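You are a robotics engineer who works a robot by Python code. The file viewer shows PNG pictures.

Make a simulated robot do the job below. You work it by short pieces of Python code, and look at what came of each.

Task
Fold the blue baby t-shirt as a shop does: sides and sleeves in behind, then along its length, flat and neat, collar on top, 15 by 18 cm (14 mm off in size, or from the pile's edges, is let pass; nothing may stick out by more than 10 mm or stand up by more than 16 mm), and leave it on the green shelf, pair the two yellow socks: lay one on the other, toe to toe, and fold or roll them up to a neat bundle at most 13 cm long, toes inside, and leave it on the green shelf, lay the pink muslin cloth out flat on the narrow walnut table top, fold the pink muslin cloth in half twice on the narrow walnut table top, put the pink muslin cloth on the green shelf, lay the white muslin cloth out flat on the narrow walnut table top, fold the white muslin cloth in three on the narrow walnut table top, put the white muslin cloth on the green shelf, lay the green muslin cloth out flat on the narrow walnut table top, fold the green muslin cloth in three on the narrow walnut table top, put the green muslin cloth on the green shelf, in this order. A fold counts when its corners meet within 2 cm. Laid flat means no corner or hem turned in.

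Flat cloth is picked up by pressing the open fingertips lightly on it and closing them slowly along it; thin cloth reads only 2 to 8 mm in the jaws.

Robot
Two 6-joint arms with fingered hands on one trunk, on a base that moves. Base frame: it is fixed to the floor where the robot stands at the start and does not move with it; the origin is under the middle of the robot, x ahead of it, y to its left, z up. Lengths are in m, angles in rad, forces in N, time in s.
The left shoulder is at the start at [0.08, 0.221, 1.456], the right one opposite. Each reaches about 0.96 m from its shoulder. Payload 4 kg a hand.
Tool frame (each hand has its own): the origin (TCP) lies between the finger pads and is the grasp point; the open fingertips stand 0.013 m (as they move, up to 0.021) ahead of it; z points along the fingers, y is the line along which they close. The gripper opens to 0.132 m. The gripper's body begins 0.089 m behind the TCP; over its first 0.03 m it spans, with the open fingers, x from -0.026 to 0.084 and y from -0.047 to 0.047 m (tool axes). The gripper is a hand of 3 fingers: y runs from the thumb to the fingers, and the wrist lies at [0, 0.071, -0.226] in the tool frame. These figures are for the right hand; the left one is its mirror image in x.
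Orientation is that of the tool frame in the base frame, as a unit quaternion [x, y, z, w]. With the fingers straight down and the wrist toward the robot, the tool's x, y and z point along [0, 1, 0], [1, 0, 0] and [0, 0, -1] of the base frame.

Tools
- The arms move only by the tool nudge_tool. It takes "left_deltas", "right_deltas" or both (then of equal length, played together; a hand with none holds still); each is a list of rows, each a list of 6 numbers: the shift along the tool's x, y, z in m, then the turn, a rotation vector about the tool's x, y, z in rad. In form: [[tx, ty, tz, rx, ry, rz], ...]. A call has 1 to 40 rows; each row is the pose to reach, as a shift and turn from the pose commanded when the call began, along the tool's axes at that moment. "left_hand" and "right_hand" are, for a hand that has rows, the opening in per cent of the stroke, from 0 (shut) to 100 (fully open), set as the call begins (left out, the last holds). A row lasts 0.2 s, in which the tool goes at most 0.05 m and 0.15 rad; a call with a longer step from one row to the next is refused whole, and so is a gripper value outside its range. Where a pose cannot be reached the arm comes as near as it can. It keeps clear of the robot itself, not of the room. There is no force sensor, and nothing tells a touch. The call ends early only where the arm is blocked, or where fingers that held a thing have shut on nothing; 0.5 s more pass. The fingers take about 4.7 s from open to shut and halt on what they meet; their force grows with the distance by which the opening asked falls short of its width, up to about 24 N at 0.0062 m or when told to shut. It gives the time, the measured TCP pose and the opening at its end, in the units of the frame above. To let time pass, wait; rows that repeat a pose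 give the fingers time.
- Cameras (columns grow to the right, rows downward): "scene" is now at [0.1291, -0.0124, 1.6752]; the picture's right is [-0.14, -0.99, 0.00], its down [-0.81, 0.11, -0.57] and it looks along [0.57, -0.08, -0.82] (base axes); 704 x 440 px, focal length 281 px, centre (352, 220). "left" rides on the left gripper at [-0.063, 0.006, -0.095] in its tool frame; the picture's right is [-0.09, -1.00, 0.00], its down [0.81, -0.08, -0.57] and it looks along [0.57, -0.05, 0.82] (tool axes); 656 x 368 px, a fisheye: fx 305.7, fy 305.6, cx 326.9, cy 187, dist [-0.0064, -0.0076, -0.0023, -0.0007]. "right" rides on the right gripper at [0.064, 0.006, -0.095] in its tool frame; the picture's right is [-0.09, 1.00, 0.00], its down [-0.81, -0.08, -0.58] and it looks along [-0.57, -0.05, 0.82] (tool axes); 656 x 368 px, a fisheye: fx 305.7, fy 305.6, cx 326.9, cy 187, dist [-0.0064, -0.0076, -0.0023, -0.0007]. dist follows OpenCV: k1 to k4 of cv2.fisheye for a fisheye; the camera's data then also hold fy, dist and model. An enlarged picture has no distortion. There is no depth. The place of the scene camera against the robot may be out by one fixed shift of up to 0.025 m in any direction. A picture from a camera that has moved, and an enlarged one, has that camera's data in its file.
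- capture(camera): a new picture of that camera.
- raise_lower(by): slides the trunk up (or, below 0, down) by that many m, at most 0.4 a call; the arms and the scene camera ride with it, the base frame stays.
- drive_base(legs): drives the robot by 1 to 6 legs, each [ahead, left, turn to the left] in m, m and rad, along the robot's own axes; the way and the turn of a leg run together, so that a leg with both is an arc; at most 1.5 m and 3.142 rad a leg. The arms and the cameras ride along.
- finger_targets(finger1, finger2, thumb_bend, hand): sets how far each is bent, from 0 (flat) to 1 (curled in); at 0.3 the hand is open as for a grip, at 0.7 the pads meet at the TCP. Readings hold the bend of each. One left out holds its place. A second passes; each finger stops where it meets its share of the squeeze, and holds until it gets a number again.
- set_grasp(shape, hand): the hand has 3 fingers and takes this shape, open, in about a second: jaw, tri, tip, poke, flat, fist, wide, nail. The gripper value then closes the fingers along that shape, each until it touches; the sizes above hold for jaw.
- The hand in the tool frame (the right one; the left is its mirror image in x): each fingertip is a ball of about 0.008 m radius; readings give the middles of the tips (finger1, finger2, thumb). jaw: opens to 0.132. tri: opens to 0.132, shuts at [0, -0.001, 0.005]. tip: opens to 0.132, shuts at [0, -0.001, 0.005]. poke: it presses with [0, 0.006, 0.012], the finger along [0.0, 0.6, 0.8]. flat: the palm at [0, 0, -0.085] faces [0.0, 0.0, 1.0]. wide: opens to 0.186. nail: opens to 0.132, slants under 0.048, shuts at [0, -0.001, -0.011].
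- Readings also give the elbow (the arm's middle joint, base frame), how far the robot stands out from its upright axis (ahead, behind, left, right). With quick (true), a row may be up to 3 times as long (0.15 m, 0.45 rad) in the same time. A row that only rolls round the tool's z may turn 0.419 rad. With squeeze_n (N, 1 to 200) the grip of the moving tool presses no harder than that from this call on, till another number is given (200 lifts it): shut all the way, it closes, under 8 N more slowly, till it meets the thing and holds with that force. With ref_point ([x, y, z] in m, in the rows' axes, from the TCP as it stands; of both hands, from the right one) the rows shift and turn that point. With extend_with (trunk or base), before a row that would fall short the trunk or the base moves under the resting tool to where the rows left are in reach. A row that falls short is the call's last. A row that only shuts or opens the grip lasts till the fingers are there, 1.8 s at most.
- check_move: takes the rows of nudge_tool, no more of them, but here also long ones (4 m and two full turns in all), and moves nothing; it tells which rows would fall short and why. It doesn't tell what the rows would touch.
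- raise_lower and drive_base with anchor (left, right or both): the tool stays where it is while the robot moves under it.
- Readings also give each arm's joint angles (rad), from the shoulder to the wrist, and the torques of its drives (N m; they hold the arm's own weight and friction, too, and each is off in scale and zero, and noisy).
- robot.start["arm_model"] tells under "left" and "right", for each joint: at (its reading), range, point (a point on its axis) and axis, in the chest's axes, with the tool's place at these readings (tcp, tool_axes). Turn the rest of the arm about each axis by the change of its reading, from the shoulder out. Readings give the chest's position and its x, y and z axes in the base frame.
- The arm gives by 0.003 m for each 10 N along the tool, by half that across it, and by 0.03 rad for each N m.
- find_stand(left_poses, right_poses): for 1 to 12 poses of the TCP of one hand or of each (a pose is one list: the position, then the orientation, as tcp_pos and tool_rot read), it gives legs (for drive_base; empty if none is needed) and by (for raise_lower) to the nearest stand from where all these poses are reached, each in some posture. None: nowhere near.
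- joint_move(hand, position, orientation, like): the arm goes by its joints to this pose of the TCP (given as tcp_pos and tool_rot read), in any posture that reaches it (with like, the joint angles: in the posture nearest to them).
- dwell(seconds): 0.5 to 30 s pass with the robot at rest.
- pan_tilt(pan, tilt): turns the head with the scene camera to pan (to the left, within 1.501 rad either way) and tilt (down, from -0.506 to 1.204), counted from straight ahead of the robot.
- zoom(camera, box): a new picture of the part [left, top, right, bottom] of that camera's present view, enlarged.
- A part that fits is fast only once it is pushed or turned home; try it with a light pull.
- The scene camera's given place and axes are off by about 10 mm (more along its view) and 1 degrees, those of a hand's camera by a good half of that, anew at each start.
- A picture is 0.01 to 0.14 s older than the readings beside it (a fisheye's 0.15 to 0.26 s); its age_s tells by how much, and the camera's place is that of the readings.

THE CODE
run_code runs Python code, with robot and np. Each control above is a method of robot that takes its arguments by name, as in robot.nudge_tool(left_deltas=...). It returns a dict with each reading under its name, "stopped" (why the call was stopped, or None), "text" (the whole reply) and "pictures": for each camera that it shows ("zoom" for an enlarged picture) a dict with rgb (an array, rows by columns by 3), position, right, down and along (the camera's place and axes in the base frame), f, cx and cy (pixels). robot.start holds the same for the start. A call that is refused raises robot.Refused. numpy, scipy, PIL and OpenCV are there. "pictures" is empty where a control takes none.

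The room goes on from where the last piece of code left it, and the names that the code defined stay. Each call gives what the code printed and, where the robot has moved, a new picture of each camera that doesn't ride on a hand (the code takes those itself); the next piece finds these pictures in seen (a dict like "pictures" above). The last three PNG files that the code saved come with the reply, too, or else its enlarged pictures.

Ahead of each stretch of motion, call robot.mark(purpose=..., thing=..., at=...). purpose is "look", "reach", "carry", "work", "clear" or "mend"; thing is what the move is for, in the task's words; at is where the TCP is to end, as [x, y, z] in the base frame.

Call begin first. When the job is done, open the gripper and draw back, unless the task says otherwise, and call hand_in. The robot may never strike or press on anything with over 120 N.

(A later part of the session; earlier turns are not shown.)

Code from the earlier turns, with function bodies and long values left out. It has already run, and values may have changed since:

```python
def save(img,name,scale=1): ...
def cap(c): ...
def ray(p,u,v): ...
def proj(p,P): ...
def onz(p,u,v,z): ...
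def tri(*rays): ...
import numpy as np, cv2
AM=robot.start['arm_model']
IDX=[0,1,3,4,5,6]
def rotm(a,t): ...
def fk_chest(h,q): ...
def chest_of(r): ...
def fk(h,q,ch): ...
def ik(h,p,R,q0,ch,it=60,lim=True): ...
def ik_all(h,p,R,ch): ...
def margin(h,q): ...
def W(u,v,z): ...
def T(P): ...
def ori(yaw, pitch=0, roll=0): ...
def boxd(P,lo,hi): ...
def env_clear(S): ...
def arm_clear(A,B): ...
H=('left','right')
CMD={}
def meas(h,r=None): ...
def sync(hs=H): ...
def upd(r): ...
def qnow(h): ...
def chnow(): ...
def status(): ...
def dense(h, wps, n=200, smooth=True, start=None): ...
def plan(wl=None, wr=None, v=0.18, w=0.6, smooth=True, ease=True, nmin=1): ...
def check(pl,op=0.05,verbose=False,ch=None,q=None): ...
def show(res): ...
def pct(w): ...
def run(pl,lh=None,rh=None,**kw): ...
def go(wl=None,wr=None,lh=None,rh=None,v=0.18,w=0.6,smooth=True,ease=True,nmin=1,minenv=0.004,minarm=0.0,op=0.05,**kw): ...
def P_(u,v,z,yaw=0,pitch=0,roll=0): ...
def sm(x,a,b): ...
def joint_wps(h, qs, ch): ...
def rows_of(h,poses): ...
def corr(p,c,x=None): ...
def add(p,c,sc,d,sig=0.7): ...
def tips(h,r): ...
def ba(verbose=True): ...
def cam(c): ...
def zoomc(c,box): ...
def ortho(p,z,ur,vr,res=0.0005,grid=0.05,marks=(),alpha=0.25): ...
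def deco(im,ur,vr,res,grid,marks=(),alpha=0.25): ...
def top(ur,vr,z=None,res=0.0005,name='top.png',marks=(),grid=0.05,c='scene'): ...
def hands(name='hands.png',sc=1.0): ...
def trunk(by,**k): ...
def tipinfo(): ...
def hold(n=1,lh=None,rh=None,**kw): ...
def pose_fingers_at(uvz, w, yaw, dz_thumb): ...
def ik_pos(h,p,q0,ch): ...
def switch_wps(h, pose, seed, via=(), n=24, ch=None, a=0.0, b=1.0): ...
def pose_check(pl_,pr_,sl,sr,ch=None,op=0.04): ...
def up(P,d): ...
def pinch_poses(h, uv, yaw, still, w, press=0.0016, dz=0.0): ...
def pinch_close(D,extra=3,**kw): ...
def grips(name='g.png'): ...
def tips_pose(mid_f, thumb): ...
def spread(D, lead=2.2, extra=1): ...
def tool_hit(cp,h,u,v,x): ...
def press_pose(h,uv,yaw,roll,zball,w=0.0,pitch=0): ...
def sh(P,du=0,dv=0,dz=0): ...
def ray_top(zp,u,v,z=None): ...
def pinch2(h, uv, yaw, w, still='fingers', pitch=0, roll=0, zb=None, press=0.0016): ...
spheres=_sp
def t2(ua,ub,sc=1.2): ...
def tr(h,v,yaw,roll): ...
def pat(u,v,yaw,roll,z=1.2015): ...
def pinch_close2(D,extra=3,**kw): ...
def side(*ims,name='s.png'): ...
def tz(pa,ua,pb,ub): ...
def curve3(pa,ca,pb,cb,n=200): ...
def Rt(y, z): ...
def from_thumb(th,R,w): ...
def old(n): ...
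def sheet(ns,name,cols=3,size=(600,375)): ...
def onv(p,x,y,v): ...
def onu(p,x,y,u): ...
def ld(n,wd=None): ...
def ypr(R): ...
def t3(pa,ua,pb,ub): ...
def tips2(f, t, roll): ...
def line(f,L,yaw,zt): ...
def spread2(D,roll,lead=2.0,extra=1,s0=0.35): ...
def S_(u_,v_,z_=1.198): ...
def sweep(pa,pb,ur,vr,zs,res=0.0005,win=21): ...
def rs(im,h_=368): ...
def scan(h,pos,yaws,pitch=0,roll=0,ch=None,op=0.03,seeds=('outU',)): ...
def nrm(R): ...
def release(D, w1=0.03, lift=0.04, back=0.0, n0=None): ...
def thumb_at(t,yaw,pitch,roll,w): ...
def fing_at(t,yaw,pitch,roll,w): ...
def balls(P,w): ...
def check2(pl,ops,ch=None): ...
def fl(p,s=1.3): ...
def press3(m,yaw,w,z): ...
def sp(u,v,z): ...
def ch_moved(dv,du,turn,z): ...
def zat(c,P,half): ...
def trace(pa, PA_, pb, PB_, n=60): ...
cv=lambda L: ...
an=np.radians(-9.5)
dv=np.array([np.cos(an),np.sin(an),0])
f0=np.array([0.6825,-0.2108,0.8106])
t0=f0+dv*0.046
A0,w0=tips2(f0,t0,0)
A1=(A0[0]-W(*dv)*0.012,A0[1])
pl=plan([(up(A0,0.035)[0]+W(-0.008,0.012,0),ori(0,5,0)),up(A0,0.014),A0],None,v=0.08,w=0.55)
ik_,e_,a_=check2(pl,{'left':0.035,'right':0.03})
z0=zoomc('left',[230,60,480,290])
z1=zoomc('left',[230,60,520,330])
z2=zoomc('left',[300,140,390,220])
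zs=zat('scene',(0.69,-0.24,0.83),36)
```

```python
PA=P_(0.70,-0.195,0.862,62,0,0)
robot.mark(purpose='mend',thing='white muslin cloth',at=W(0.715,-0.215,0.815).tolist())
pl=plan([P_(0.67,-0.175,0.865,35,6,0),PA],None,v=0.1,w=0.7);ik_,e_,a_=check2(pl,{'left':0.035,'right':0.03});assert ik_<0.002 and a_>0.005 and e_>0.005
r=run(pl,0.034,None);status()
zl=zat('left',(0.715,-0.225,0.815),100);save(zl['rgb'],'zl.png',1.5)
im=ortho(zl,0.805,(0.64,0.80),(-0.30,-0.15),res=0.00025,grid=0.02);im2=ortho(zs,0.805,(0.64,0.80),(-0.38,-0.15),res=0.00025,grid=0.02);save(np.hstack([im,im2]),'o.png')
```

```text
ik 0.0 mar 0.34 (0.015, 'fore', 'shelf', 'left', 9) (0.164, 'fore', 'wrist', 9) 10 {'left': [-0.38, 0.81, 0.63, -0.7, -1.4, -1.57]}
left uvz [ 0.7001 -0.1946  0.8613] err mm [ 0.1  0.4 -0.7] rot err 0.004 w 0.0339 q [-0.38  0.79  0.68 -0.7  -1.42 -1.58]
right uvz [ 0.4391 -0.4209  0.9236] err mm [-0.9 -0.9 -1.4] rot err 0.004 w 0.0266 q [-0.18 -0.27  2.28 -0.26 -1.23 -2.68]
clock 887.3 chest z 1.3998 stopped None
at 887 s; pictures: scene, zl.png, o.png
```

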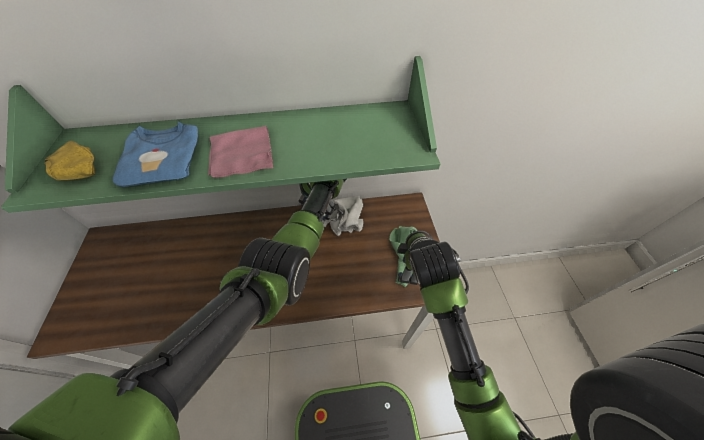

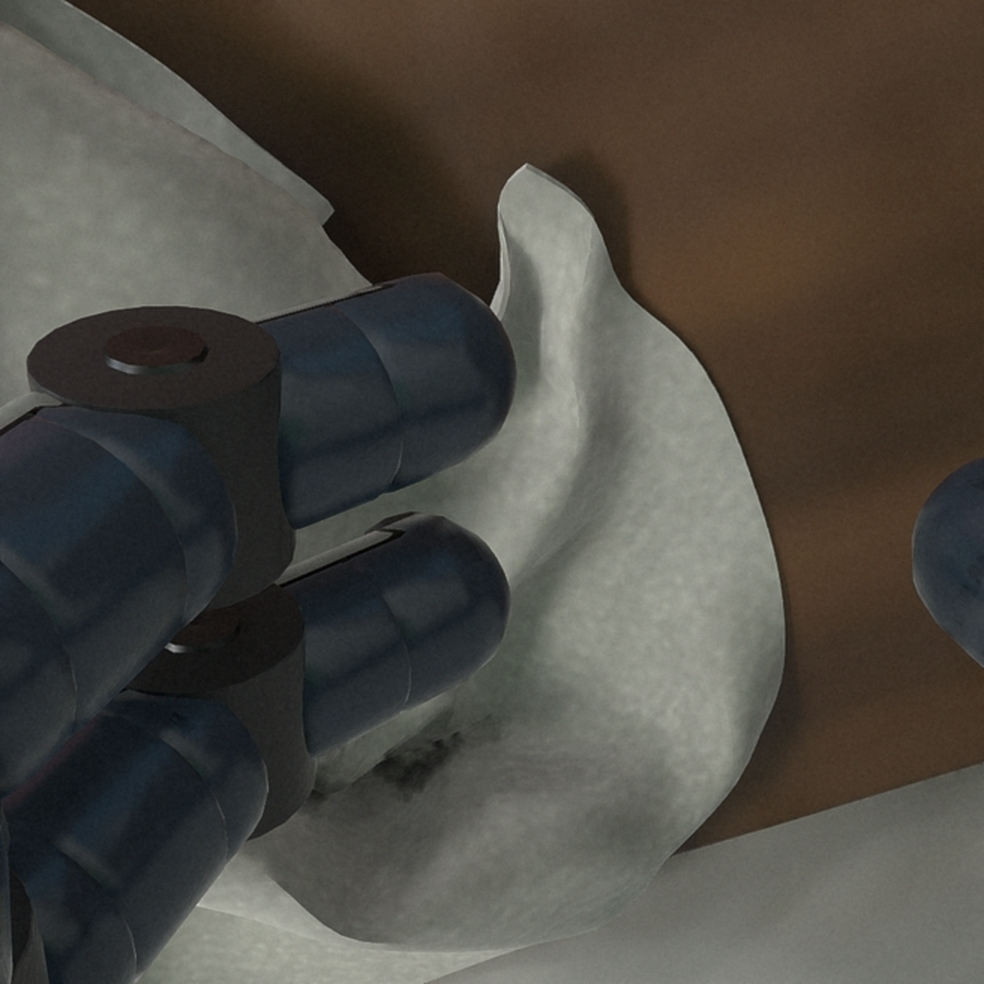

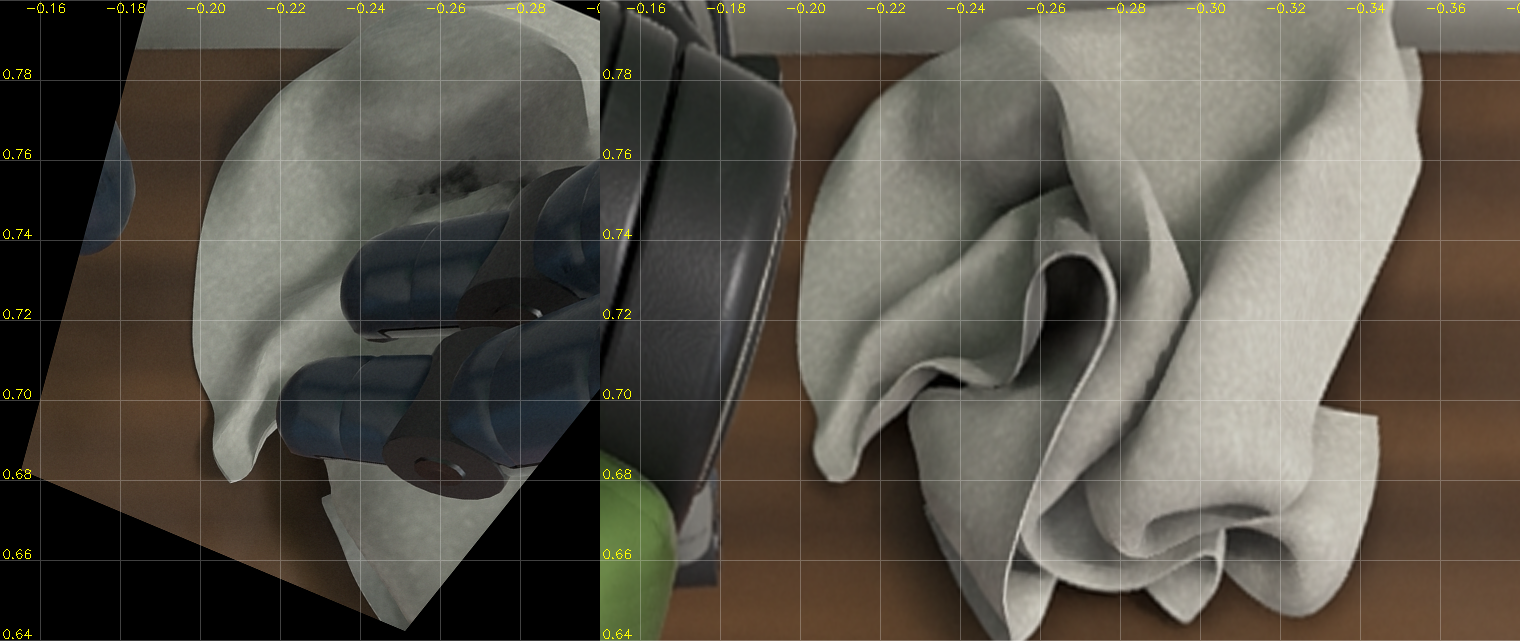

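```python
for yw in(80,75,70):
    A0,A1=pinch2('left',(0.7215,-0.2355),yw,0.030,'fingers',0,0,zb=0.8092)
    q,e=ik('left',*A0,qnow('left'),chnow());q2,e2=ik('left',*A1,q,chnow());print(yw,np.round(q[IDX],2),round(e,4),np.round(q2[IDX],2),round(e2,4),balls(A0,0.03))
```

```text
80 [-0.39  1.05  0.08 -0.66 -1.35 -1.14] 0.0559 [-0.41  1.05  0.08 -0.65 -1.37 -1.12] 0.0594 [[0.7334, -0.2371, 0.8092], [0.7098, -0.2329, 0.8092], [0.7297, -0.1887, 0.8102]]
75 [-0.39  1.05  0.08 -0.68 -1.3  -1.2 ] 0.0525 [-0.42  1.05  0.08 -0.67 -1.31 -1.19] 0.0546 [[0.7332, -0.2381, 0.8092], [0.71, -0.2319, 0.8092], [0.7338, -0.1896, 0.8102]]
70 [-0.39  1.04  0.08 -0.7  -1.24 -1.27] 0.049 [-0.42  1.04  0.08 -0.7  -1.26 -1.25] 0.0497 [[0.7329, -0.2391, 0.8092], [0.7104, -0.2309, 0.8092], [0.7377, -0.1909, 0.8102]]
at 887 s; pictures: none, as the robot has not moved
```

```python
ch=chnow();c2=(ch[0]+np.array([0,0,-0.08]),ch[1])
for yw in(75,70,65):
    A0,A1=pinch2('left',(0.7215,-0.2355),yw,0.030,'fingers',0,0,zb=0.8092)
    q,e=ik('left',*A0,qnow('left'),c2);q2,e2=ik('left',*A1,q,c2);print(yw,np.round(q[IDX],2),round(e,4),np.round(q2[IDX],2),round(e2,4),env_clear(spheres('left',q,c2,0.03)))
q,e=ik('right',*CMD['right'],qnow('right'),c2);print(np.round(q[IDX],2),e)
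```

```text
75 [-0.39  1.14  0.08 -0.69 -1.38 -1.26] 0.0174 [-0.42  1.14  0.08 -0.69 -1.39 -1.24] 0.0196 (0.005, 'fore', 'shelf')
70 [-0.39  1.14  0.08 -0.71 -1.32 -1.32] 0.0136 [-0.42  1.14  0.08 -0.71 -1.34 -1.3 ] 0.0144 (0.006, 'fore', 'shelf')
65 [-0.39  1.14  0.08 -0.73 -1.27 -1.38] 0.0098 [-0.42  1.03  0.31 -0.71 -1.38 -1.44] 0.0125 (0.007, 'fore', 'shelf')
[-0.19 -0.15  2.44 -0.25 -1.5  -2.74] 1.1365235944698569e-07
at 887 s; pictures: none, as the robot has not moved
```

```python
w_=0.034
E0=fing_at((0.714,-0.2165,0.8090),18,13,0,w_);E1=fing_at((0.66,-0.155,0.8095),8,13,0,w_);E2=fing_at((0.595,-0.085,0.8098),0,13,0,w_)
print(balls(E0,w_))
robot.mark(purpose='mend',thing='white muslin cloth',at=E2[0].tolist())
pl=plan([(up(E0,0.03)[0]+W(-0.008,0.008,0),ori(30,10,0)),up(E0,0.012),E0],None,v=0.08,w=0.7);keep=CMD['left'];CMD['left']=E0
p2=plan([E1,E2],None,v=0.09,w=0.3);CMD['left']=E2
p3=plan([up(E2,0.018),P_(0.595,-0.045,0.868,30,5,0)],None,v=0.1,w=0.7);CMD['left']=keep
pl['left']+=p2['left']+p3['left']
ik_,e_,a_=check2(pl,{'left':0.035,'right':0.03});assert ik_<0.002 and a_>0.005 and e_>0.005
r=run(pl);status()
zl=zat('left',(0.64,-0.14,0.815),130);save(zl['rgb'],'zl.png',1.3)
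zs=top((0.52,0.80),(-0.34,0.0),res=0.00035,grid=0.02)
```

```text
[[0.7181, -0.2278, 0.8099], [0.7109, -0.2049, 0.8083], [0.7615, -0.2006, 0.821]]
ik 0.0 mar 0.06 (0.011, 'thumb', 'wall', 'left', 7) (0.164, 'fore', 'wrist', 0) 28 {'left': [-0.13, 0.16, 1.67, -0.44, -1.19, -2.45]}
left uvz [ 0.5948 -0.0445  0.8674] err mm [-0.2  0.5 -0.6] rot err 0.003 w 0.0338 q [-0.13  0.16  1.68 -0.44 -1.19 -2.45]
right uvz [ 0.4391 -0.4205  0.9237] err mm [-0.9 -0.5 -1.3] rot err 0.004 w 0.0266 q [-0.18 -0.27  2.28 -0.26 -1.23 -2.68]
clock 893.5 chest z 1.3998 stopped None
at 893 s; pictures: scene, zl.png, top.png
```

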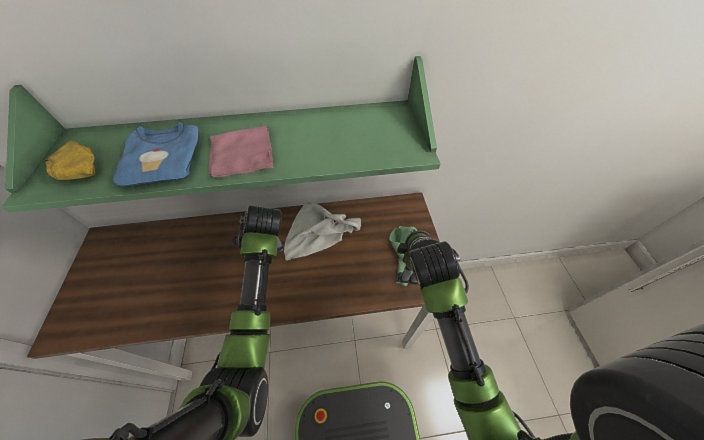

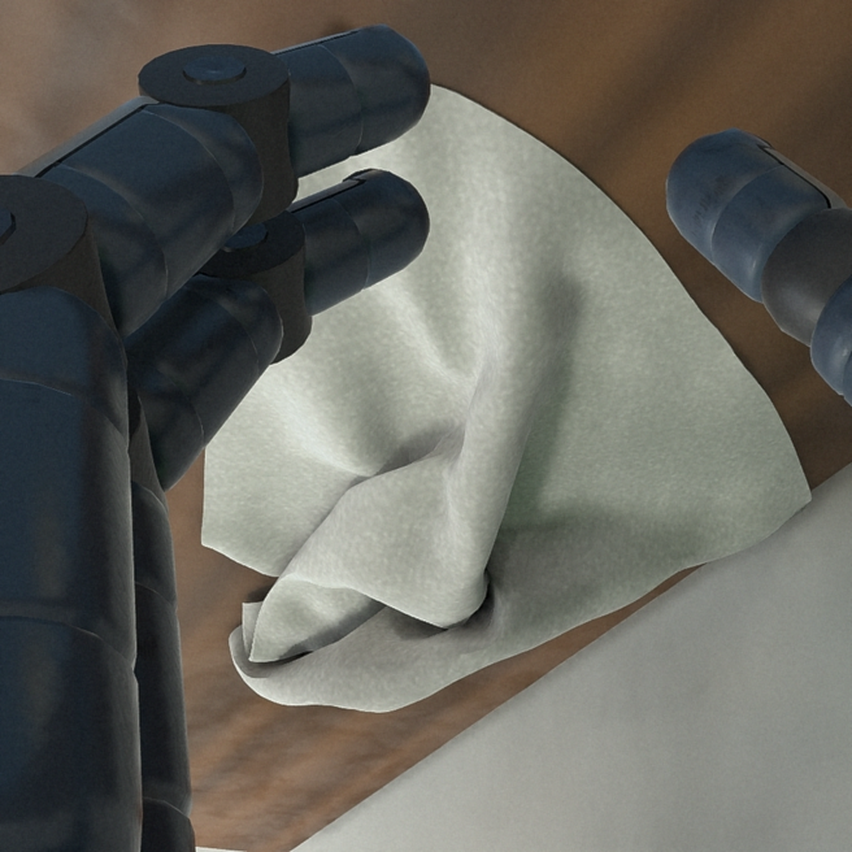

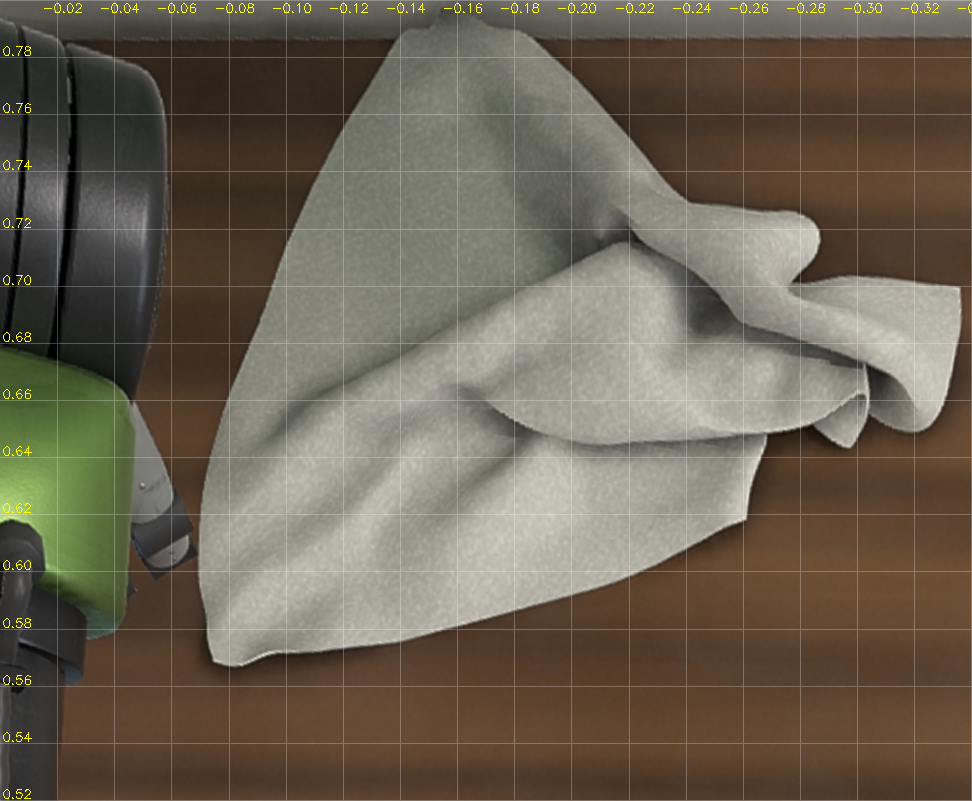

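```python
w_=0.032
A0,A1=pinch2('left',(0.597,-0.1085),82,w_,'fingers',0,0,zb=0.8088);print(balls(A0,w_))
robot.mark(purpose='reach',thing='white muslin cloth',at=A1[0].tolist())
pl=plan([P_(0.598,-0.07,0.855,65,2,0),up(A0,0.014),A0],None,v=0.08,w=0.7);ik_,e_,a_=check2(pl,{'left':0.035,'right':0.03});assert ik_<0.002 and a_>0.005 and e_>0.005
r=run(pl,w_,None);tipinfo()
z0=zoomc('left',[200,60,480,300])
r=pinch_close({'left':(A0,A1)},extra=2)
r=go([(A1[0]+W(0.0,0.02,0.03),ori(72,0,0))],None,v=0.07,op=0.01);status()
z1=zoomc('left',[200,60,480,300]);side(z0['rgb'],z1['rgb'])
```

```text
[[0.609, -0.1097, 0.8088], [0.5852, -0.1063, 0.8088], [0.6039, -0.0595, 0.8098]]
ik 0.0 mar 0.33 (0.016, 'fing', 'table', 'left', 9) (0.223, 'fore', 'palm', 7) 10 {'left': [-0.25, 0.41, 1.17, -0.7, -1.65, -1.5]}
left tips uvz [[0.5851, -0.1069, 0.8103], [0.608, -0.1106, 0.8095], [0.6039, -0.0599, 0.8118]] bend [0.6, 0.6, 0.6] tq [1.36, 14.79, -0.25, 6.85, -0.29, 0.1, -0.04]
right tips uvz [[0.4156, -0.4264, 0.9149], [0.4221, -0.4037, 0.9176], [0.4613, -0.4256, 0.9225]] bend [0.62, 0.62, 0.62] tq [-0.98, 5.37, -0.04, 8.71, -0.22, 0.59, -0.05]
left uvz [ 0.5977 -0.0822  0.8428] err mm [-0.2  0.4 -1. ] rot err 0.005 w 0.0 q [-0.25  0.36  1.35 -0.7  -1.63 -1.71]
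right uvz [ 0.4392 -0.4206  0.9237] err mm [-0.8 -0.6 -1.3] rot err 0.004 w 0.0266 q [-0.18 -0.27  2.28 -0.26 -1.23 -2.68]
clock 899.8 chest z 1.3998 stopped None
at 900 s; pictures: scene, s.png
```

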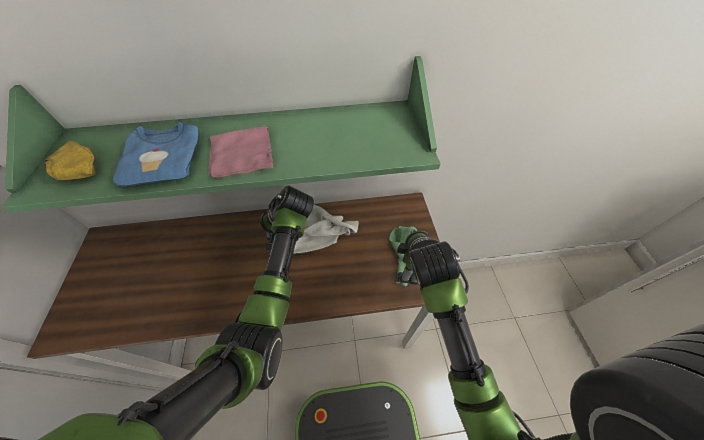

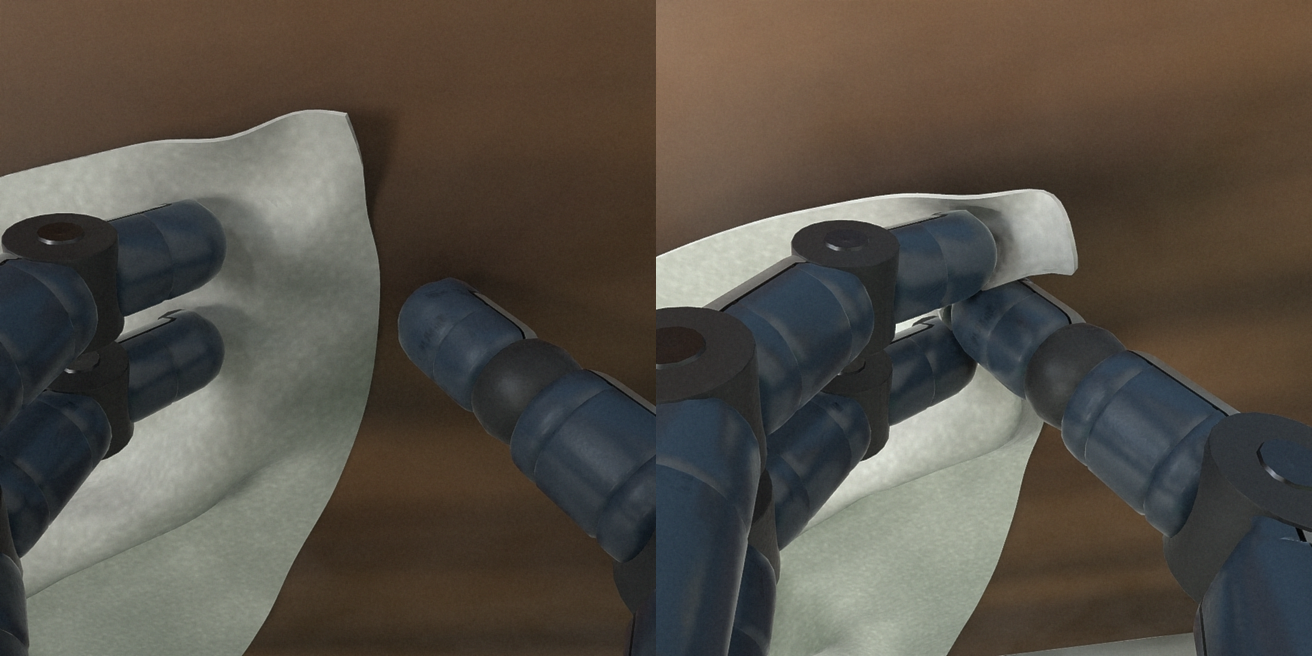

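```python
status()
import inspect
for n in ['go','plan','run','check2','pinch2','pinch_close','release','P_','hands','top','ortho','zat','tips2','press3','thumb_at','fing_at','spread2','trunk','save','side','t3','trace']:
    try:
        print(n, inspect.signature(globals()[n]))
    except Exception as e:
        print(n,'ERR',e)
hands(1.2)
top((0.33,0.83),(-0.6,0.15))
```

```text
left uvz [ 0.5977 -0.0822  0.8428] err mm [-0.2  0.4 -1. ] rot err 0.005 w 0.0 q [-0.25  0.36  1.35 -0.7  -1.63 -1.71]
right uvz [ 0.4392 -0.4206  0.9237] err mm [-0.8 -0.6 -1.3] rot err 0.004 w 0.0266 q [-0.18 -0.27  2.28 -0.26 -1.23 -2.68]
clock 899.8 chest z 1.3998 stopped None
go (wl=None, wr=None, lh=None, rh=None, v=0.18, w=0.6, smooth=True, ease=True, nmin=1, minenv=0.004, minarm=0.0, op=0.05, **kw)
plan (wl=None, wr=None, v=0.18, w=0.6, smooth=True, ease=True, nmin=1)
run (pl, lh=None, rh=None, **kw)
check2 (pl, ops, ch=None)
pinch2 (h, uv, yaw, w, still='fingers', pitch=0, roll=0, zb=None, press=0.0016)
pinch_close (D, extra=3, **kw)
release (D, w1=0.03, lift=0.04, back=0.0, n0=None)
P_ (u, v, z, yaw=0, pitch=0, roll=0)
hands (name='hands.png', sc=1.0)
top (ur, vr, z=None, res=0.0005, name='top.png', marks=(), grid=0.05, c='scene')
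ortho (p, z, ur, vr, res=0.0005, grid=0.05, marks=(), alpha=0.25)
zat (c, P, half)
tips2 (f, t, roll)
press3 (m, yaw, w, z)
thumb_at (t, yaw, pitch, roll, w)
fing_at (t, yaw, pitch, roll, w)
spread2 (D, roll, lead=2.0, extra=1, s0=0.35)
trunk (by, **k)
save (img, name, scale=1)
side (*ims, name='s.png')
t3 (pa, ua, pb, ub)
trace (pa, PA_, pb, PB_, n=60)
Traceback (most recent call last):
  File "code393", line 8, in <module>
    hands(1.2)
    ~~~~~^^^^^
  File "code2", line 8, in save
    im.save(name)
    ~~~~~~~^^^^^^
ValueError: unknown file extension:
at 900 s; pictures: none, as the robot has not moved
```

```python
hands(sc=1.2)
top((0.33,0.83),(-0.6,0.15))
p=cam('scene'); save(p['rgb'],'scene.png',2)
```

```text
at 900 s; pictures: hands.png, top.png, scene.png
```

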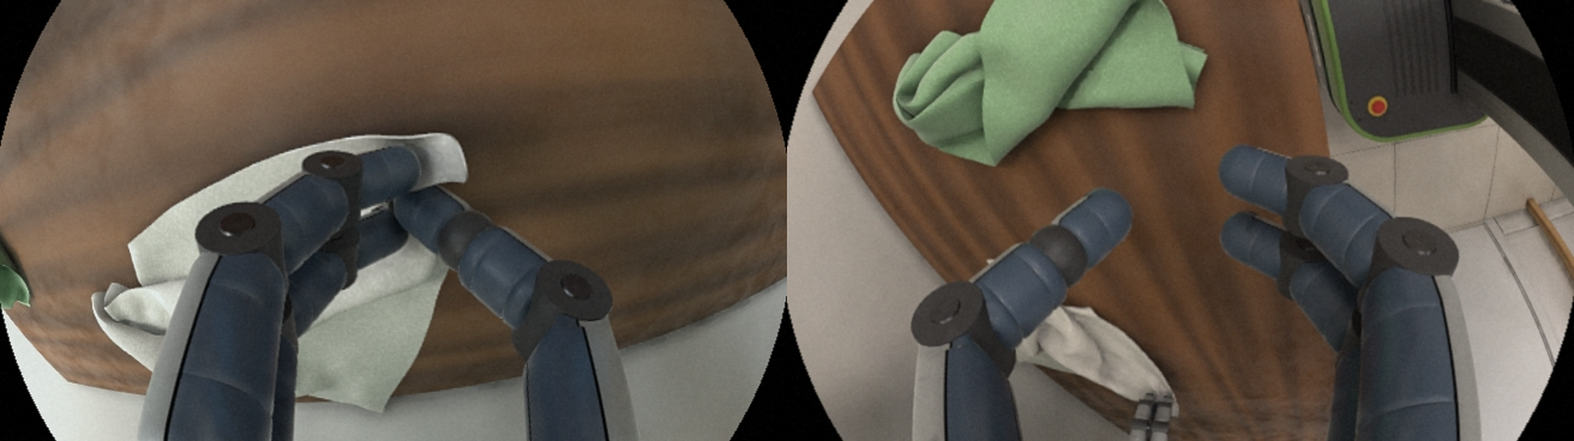

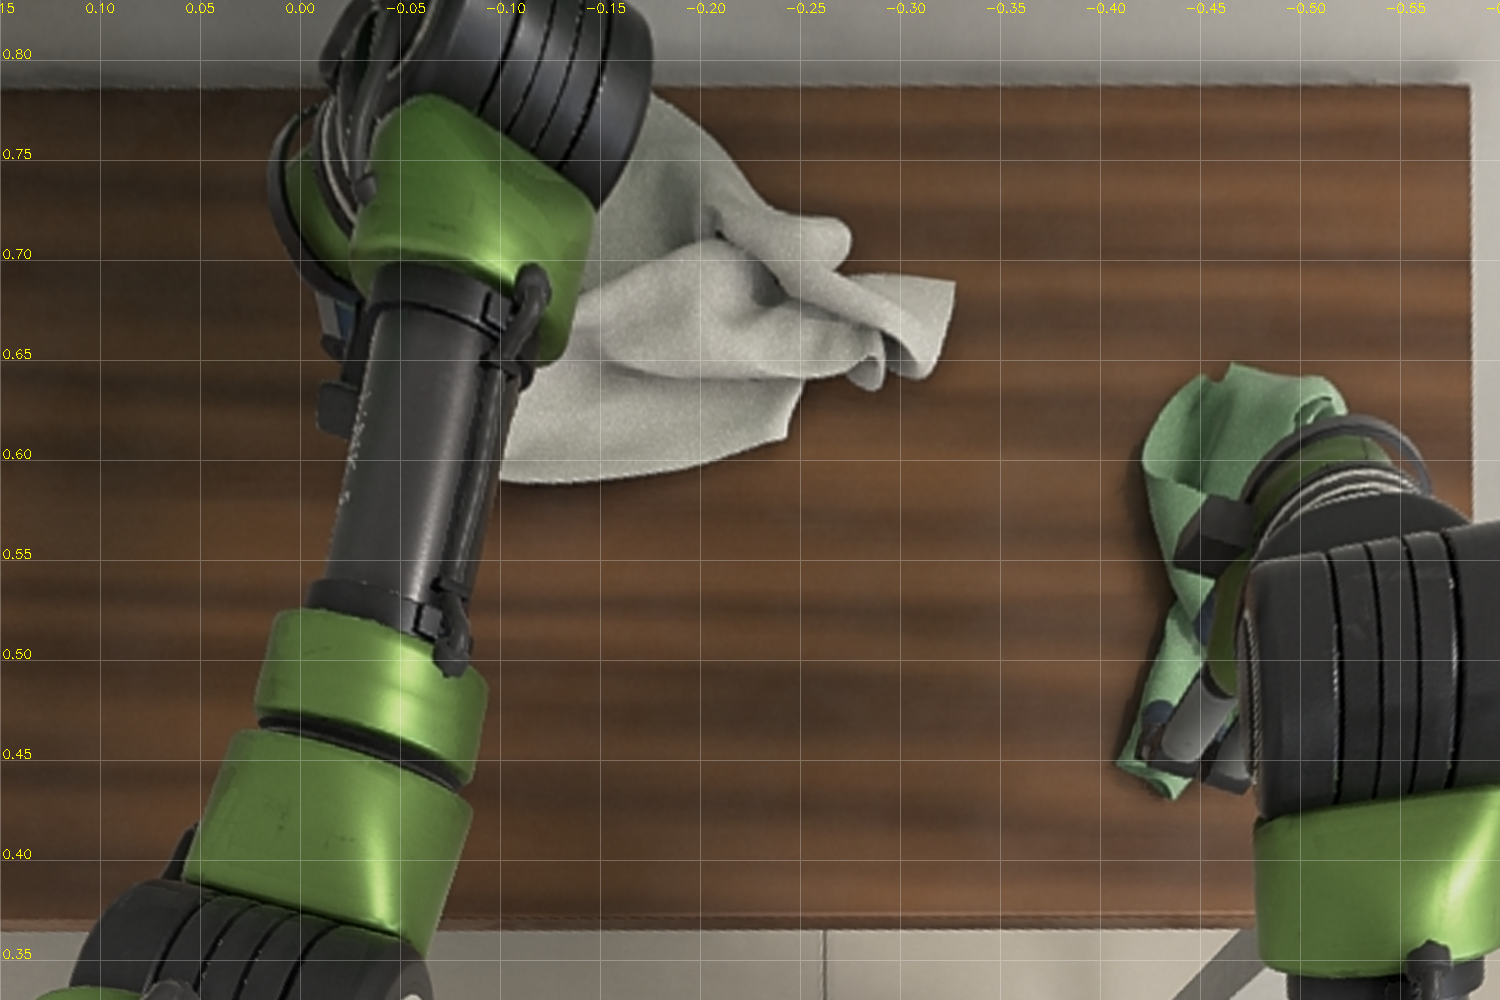

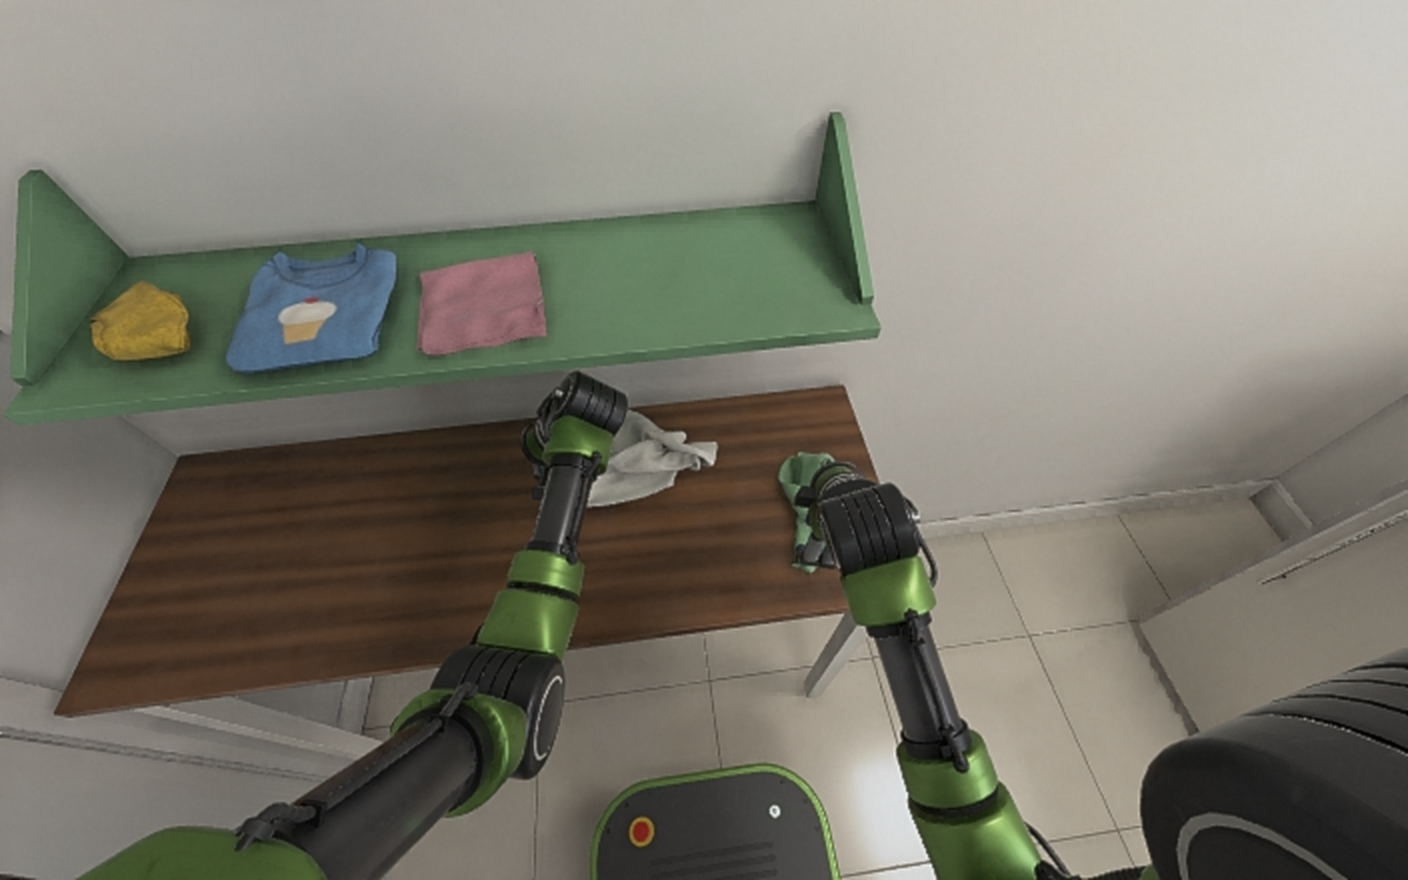

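View /workdir/runs/start0/lib3.py

```text
     1	
     2	from scipy.interpolate import PchipInterpolator, CubicSpline
     3	H=('left','right')
     4	LAST={'r':robot.start}
     5	CMD={}
     6	LOG=[]
     7	def meas(h,r=None):
     8	    r=r or LAST['r'];return np.array(r[h+'_tcp_pos'],float),Rot.from_quat(r[h+'_tool_rot']).as_matrix()
     9	def sync(hs=H):
    10	    for h in hs:CMD[h]=meas(h)
    11	def upd(r):
    12	    if 'left_tcp_pos' in r and 'left_joint angles' in r:
    13	        LAST['r']=r;LOG.append({k:v for k,v in r.items() if k not in('pictures','text')})
    14	    return r
    15	def qnow(h): return np.array(LAST['r'][h+'_joint angles'],float)
    16	def chnow(): return chest_of(LAST['r'])
    17	def status():
    18	    r=LAST['r']
    19	    for h in H:
    20	        p,R=meas(h);c,Rc=CMD[h]
    21	        print(h,'uvz',T(p),'err mm',np.round(T(p-c)*1000,1),'rot err',round(float(np.linalg.norm(Rot.from_matrix(Rc.T@R).as_rotvec())),3),'w',r[h+'_grip_width'],'q',np.round(qnow(h)[IDX],2))
    22	    print('clock',r['clock'],'chest z',r['chest position'][2],'stopped',r['stopped'])
    23	def rows_of(h,poses):
    24	    p0,R0=CMD[h]
    25	    return [np.r_[R0.T@(p-p0),Rot.from_matrix(R0.T@R).as_rotvec()].tolist() for p,R in poses]
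    26	def dense(h,wps,n=200,smooth=True,start=None):
    27	    # wps: list of (p,R); returns function of s in [0,len(wps)]
    28	    pts=[start or CMD[h]]+list(wps);s=np.arange(len(pts))
    29	    P=np.array([p for p,R in pts]);Rs=Slerp(s,Rot.from_matrix([R for p,R in pts]))
    30	    return s,P,Rs
    31	def plan(wl=None,wr=None,v=0.18,w=0.6,smooth=True,ease=True,nmin=1):
    32	    # both lists have the same number of waypoints; chord-length timing shared by the hands
    33	    D={h:dense(h,wp) for h,wp in(('left',wl),('right',wr)) if wp}
    34	    n=len(next(iter(D.values()))[0])
    35	    seg=np.zeros(n-1)
    36	    for h,(s,P,Rs) in D.items():
    37	        Rk=Rs(s)
    38	        seg=np.maximum(seg,np.linalg.norm(np.diff(P,axis=0),axis=1)/v)
    39	        seg=np.maximum(seg,(Rk[:-1].inv()*Rk[1:]).magnitude()/w)
    40	    seg=np.maximum(seg,1e-3);t=np.r_[0,np.cumsum(seg)]
    41	    N=max(nmin,int(np.ceil(t[-1]/0.2))+(2 if ease and t[-1]>0.25 else 0))
    42	    while True:
    43	        x=np.arange(1,N+1)/N
    44	        if ease and N>3:
    45	            a=min(0.4,2.0/N)
    46	            f=np.where(x<a,x*x/(2*a),np.where(x>1-a,1-a-(1-x)**2/(2*a),x-a/2))/(1-a)
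    47	        else:f=x
    48	        tt=np.clip(f*t[-1],0,t[-1]);out={};ok=True
    49	        for h,(s,P,Rs) in D.items():
    50	            PP=PchipInterpolator(t,P)(tt) if(smooth and n>2) else np.array([np.interp(tt,t,P[:,k]) for k in range(3)]).T
    51	            RR=Rs(np.interp(tt,t,s))
    52	            out[h]=list(zip(PP,RR.as_matrix()))
    53	            A=np.vstack([P[0],PP]);B=Rot.from_matrix(np.concatenate([[CMD[h][1]],RR.as_matrix()]))
    54	            if np.linalg.norm(np.diff(A,axis=0),axis=1).max()>0.048 or (B[:-1].inv()*B[1:]).magnitude().max()>0.145:ok=False
    55	        if ok:return out
    56	        N+=1
    57	def check(pl,op=0.05,verbose=False,ch=None,q=None):
    58	    ch=ch or chnow();q=dict(q) if q else {h:qnow(h) for h in H};N=len(next(iter(pl.values())))
    59	    res=dict(ik=0,mar=(9,),env=(9,),arm=(9,),jump=0)
    60	    for i in range(N):
    61	        S={}
    62	        for h in H:
    63	            if h in pl:
    64	                qn,e=ik(h,*pl[h][i],q[h],ch);res['jump']=max(res['jump'],round(float(np.abs(qn-q[h]).max()),2));q[h]=qn;res['ik']=max(res['ik'],round(float(e),4))
    65	                m=round(float(margin(h,q[h])),2)
    66	                if m<res['mar'][0]:res['mar']=(m,h,i,np.round(q[h][IDX],2).tolist())
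    67	            S[h]=spheres(h,q[h],ch,op)
    68	            if h in pl:
    69	                c=env_clear(S[h])
    70	                if c[0]<res['env'][0]:res['env']=c+(h,i)
    71	        c=arm_clear(S['left'],S['right'])
    72	        if c[0]<res['arm'][0]:res['arm']=c+(i,)
    73	        if verbose:print(i,[np.round(q[h][IDX],2) for h in pl],c)
    74	    res['N']=N;res['qend']=q
    75	    return res
    76	def show(res): print({k:v for k,v in res.items() if k!='qend'},{h:np.round(q[IDX],2).tolist() for h,q in res['qend'].items()})
    77	def pct(w): return float(np.clip(w/0.132*100,0,100))
    78	def run(pl,lh=None,rh=None,**kw):
    79	    N=len(next(iter(pl.values())));i=0
    80	    while i<N:
    81	        a={}
    82	        for h in pl:a[h+'_deltas']=rows_of(h,pl[h][i:i+40])
    83	        if i==0:
    84	            if lh is not None:a['left_hand']=pct(lh)
    85	            if rh is not None:a['right_hand']=pct(rh)
    86	        r=upd(robot.nudge_tool(**a,**kw))
    87	        if r['stopped']:
    88	            print('STOPPED',r['stopped']);sync(tuple(pl));return r
    89	        for h in pl:CMD[h]=pl[h][min(i+40,N)-1]
    90	        for h in pl:
    91	            if np.linalg.norm(meas(h)[0]-CMD[h][0])>0.012:print('FAR FROM AIM',h,T(meas(h)[0]-CMD[h][0]),r['text'][:400]);return r
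    92	        i+=40
    93	    return r
    94	def go(wl=None,wr=None,lh=None,rh=None,v=0.18,w=0.6,smooth=True,ease=True,nmin=1,minenv=0.004,minarm=0.0,op=0.05,**kw):
    95	    pl=plan(wl,wr,v,w,smooth,ease,nmin);res=check(pl,op)
    96	    if res['ik']>0.002 or res['env'][0]<minenv or res['arm'][0]<minarm:
    97	        show(res);raise RuntimeError('plan check failed')
    98	    return run(pl,lh,rh,**kw)
    99	def P_(u,v,z,yaw=0,pitch=0,roll=0): return (W(u,v,z),ori(yaw,pitch,roll))
   100	
```

```python
ch=chnow()
for h in H:
    p,R,pts,axs=fk(h,qnow(h),ch); print(h,'shoulder',T(pts[1]),'elbow',T(pts[3]),'wrist',T(pts[5]), np.array(AM[h]['range']).tolist())
for v in (-0.05,-0.10,-0.15,-0.2):
    for yaw in (-40,-20,0,15):
        best=None
        for u in np.arange(0.55,0.76,0.01):
            q,e=ik('right',*P_(u,v,0.815,yaw),qnow('right'),ch)
            if e<1e-4 and q[3]>0.45: best=(round(u,2),np.round(q[IDX],2).tolist())
        print(v,yaw,best)
a=zoomc('left',[60,80,420,368]); save(a['rgb'],'a.png')
```

```text
left shoulder [ 0.0784 -0.0254  1.4001] elbow [ 0.2399 -0.0661  1.062 ] wrist [ 0.5734 -0.1505  1.0697] [[-1.8675, 1.8675], [-1.15192, 2.16421], [0.0, 0.0], [0.03491, 2.56563], [-2.86234, 2.86234], [-2.00713, 2.00713], [-3.00197, 3.00197]]
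right shoulder [ 0.0806 -0.4671  1.3999] elbow [ 0.0178 -0.4788  1.0284] wrist [ 0.3377 -0.4183  1.1401] [[-1.8675, 1.8675], [-1.15192, 2.16421], [0.0, 0.0], [0.03491, 2.56563], [-2.86234, 2.86234], [-2.00713, 2.00713], [-3.00197, 3.00197]]
-0.05 -40 None
-0.05 -20 (np.float64(0.58), [-0.79, 0.82, 0.47, -0.72, -1.08, -1.72])
-0.05 0 (np.float64(0.6), [-0.74, 0.77, 0.56, -0.6, -0.88, -2.11])
-0.05 15 (np.float64(0.62), [-0.7, 0.81, 0.49, -0.44, -0.7, -2.45])
-0.1 -40 (np.float64(0.59), [-0.73, 0.79, 0.53, -0.72, -1.29, -1.51])
-0.1 -20 (np.float64(0.62), [-0.69, 0.78, 0.54, -0.7, -1.05, -1.83])
-0.1 0 (np.float64(0.65), [-0.63, 0.83, 0.45, -0.58, -0.77, -2.19])
-0.1 15 (np.float64(0.66), [-0.59, 0.82, 0.46, -0.36, -0.65, -2.59])
-0.15 -40 (np.float64(0.63), [-0.63, 0.78, 0.54, -0.72, -1.23, -1.59])
-0.15 -20 (np.float64(0.66), [-0.58, 0.8, 0.51, -0.68, -0.97, -1.91])
-0.15 0 (np.float64(0.68), [-0.54, 0.8, 0.5, -0.51, -0.75, -2.32])
-0.15 15 (np.float64(0.69), [-0.5, 0.82, 0.47, -0.27, -0.63, -2.74])
-0.2 -40 (np.float64(0.66), [-0.53, 0.76, 0.58, -0.72, -1.18, -1.68])
-0.2 -20 (np.float64(0.69), [-0.49, 0.8, 0.51, -0.65, -0.91, -2.0])
-0.2 0 (np.float64(0.71), [-0.44, 0.83, 0.45, -0.45, -0.69, -2.43])
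-0.2 15 (np.float64(0.71), [-0.41, 0.78, 0.54, -0.17, -0.64, -2.89])
at 900 s; pictures: a.png
```

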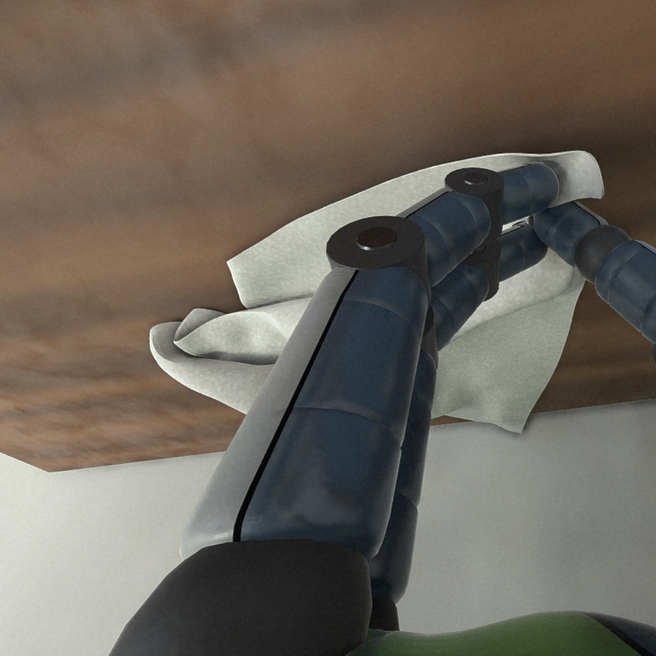

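```python
robot.mark(purpose='work',thing='white muslin cloth',at=W(0.445,-0.04,0.838).tolist())
wl=[P_(0.53,-0.055,0.843,62),P_(0.445,-0.04,0.838,48)]
wr=[P_(0.48,-0.36,0.905,-18),P_(0.54,-0.29,0.875,-20)]
pl=plan(wl,wr,v=0.10); r=check2(pl,{'left':0.0,'right':0.03})
if r[0]<0.002 and r[1]>0.003 and r[2]>0.0:
    run(pl,None,0.034); status(); a,b=hands(sc=1.2); top((0.33,0.83),(-0.45,0.10))
```

```text
ik 0.0 mar 0.3 (0.039, 'wrist', 'shelf', 'left', 0) (0.087, 'wrist', 'wrist', 9) 11 {'left': [-0.21, -0.14, 1.94, -0.6, -1.43, -2.12], 'right': [-0.47, 0.18, 1.69, -0.5, -1.37, -2.35]}
left uvz [ 0.4456 -0.039   0.8374] err mm [ 0.6  1.  -0.6] rot err 0.005 w 0.0 q [-0.22 -0.15  1.95 -0.6  -1.43 -2.12]
right uvz [ 0.5392 -0.2901  0.873 ] err mm [-0.8 -0.1 -2. ] rot err 0.006 w 0.0339 q [-0.47  0.17  1.7  -0.5  -1.38 -2.35]
clock 902.7 chest z 1.3998 stopped None
at 903 s; pictures: scene, hands.png, top.png
```

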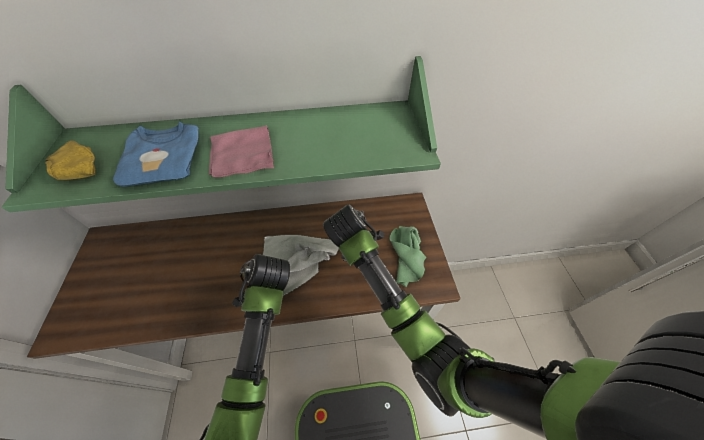

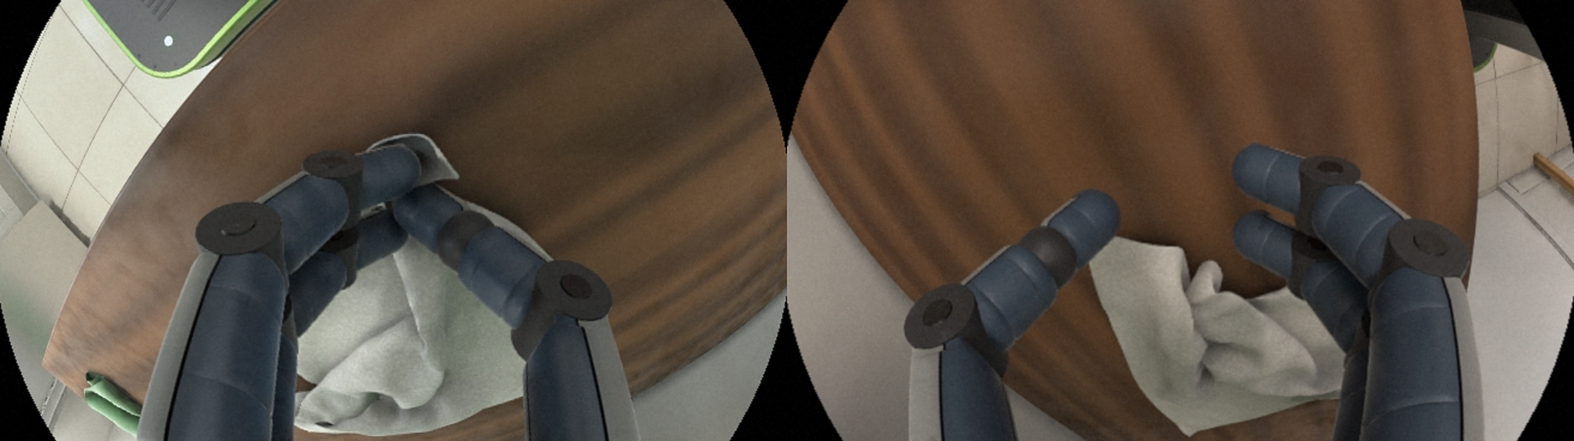

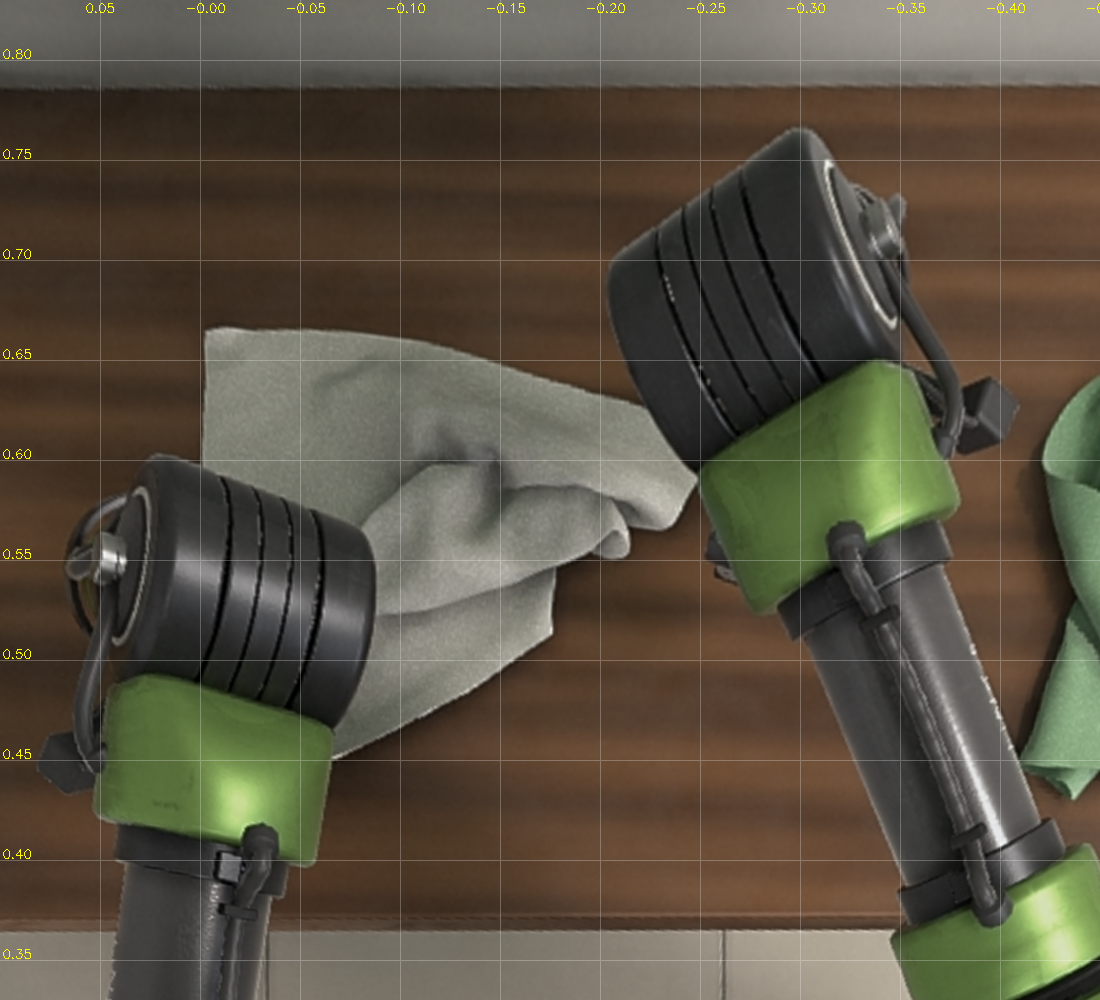

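```python
zr=top((0.50,0.70),(-0.30,-0.10),z=0.805,res=0.00025,name='a.png',grid=0.02,c='right')
zs=top((0.58,0.70),(-0.10,0.04),z=0.805,res=0.0002,name='b.png',grid=0.02)
save(zr['rgb'],'c.png')
```

```text
at 903 s; pictures: a.png, b.png, c.png
```

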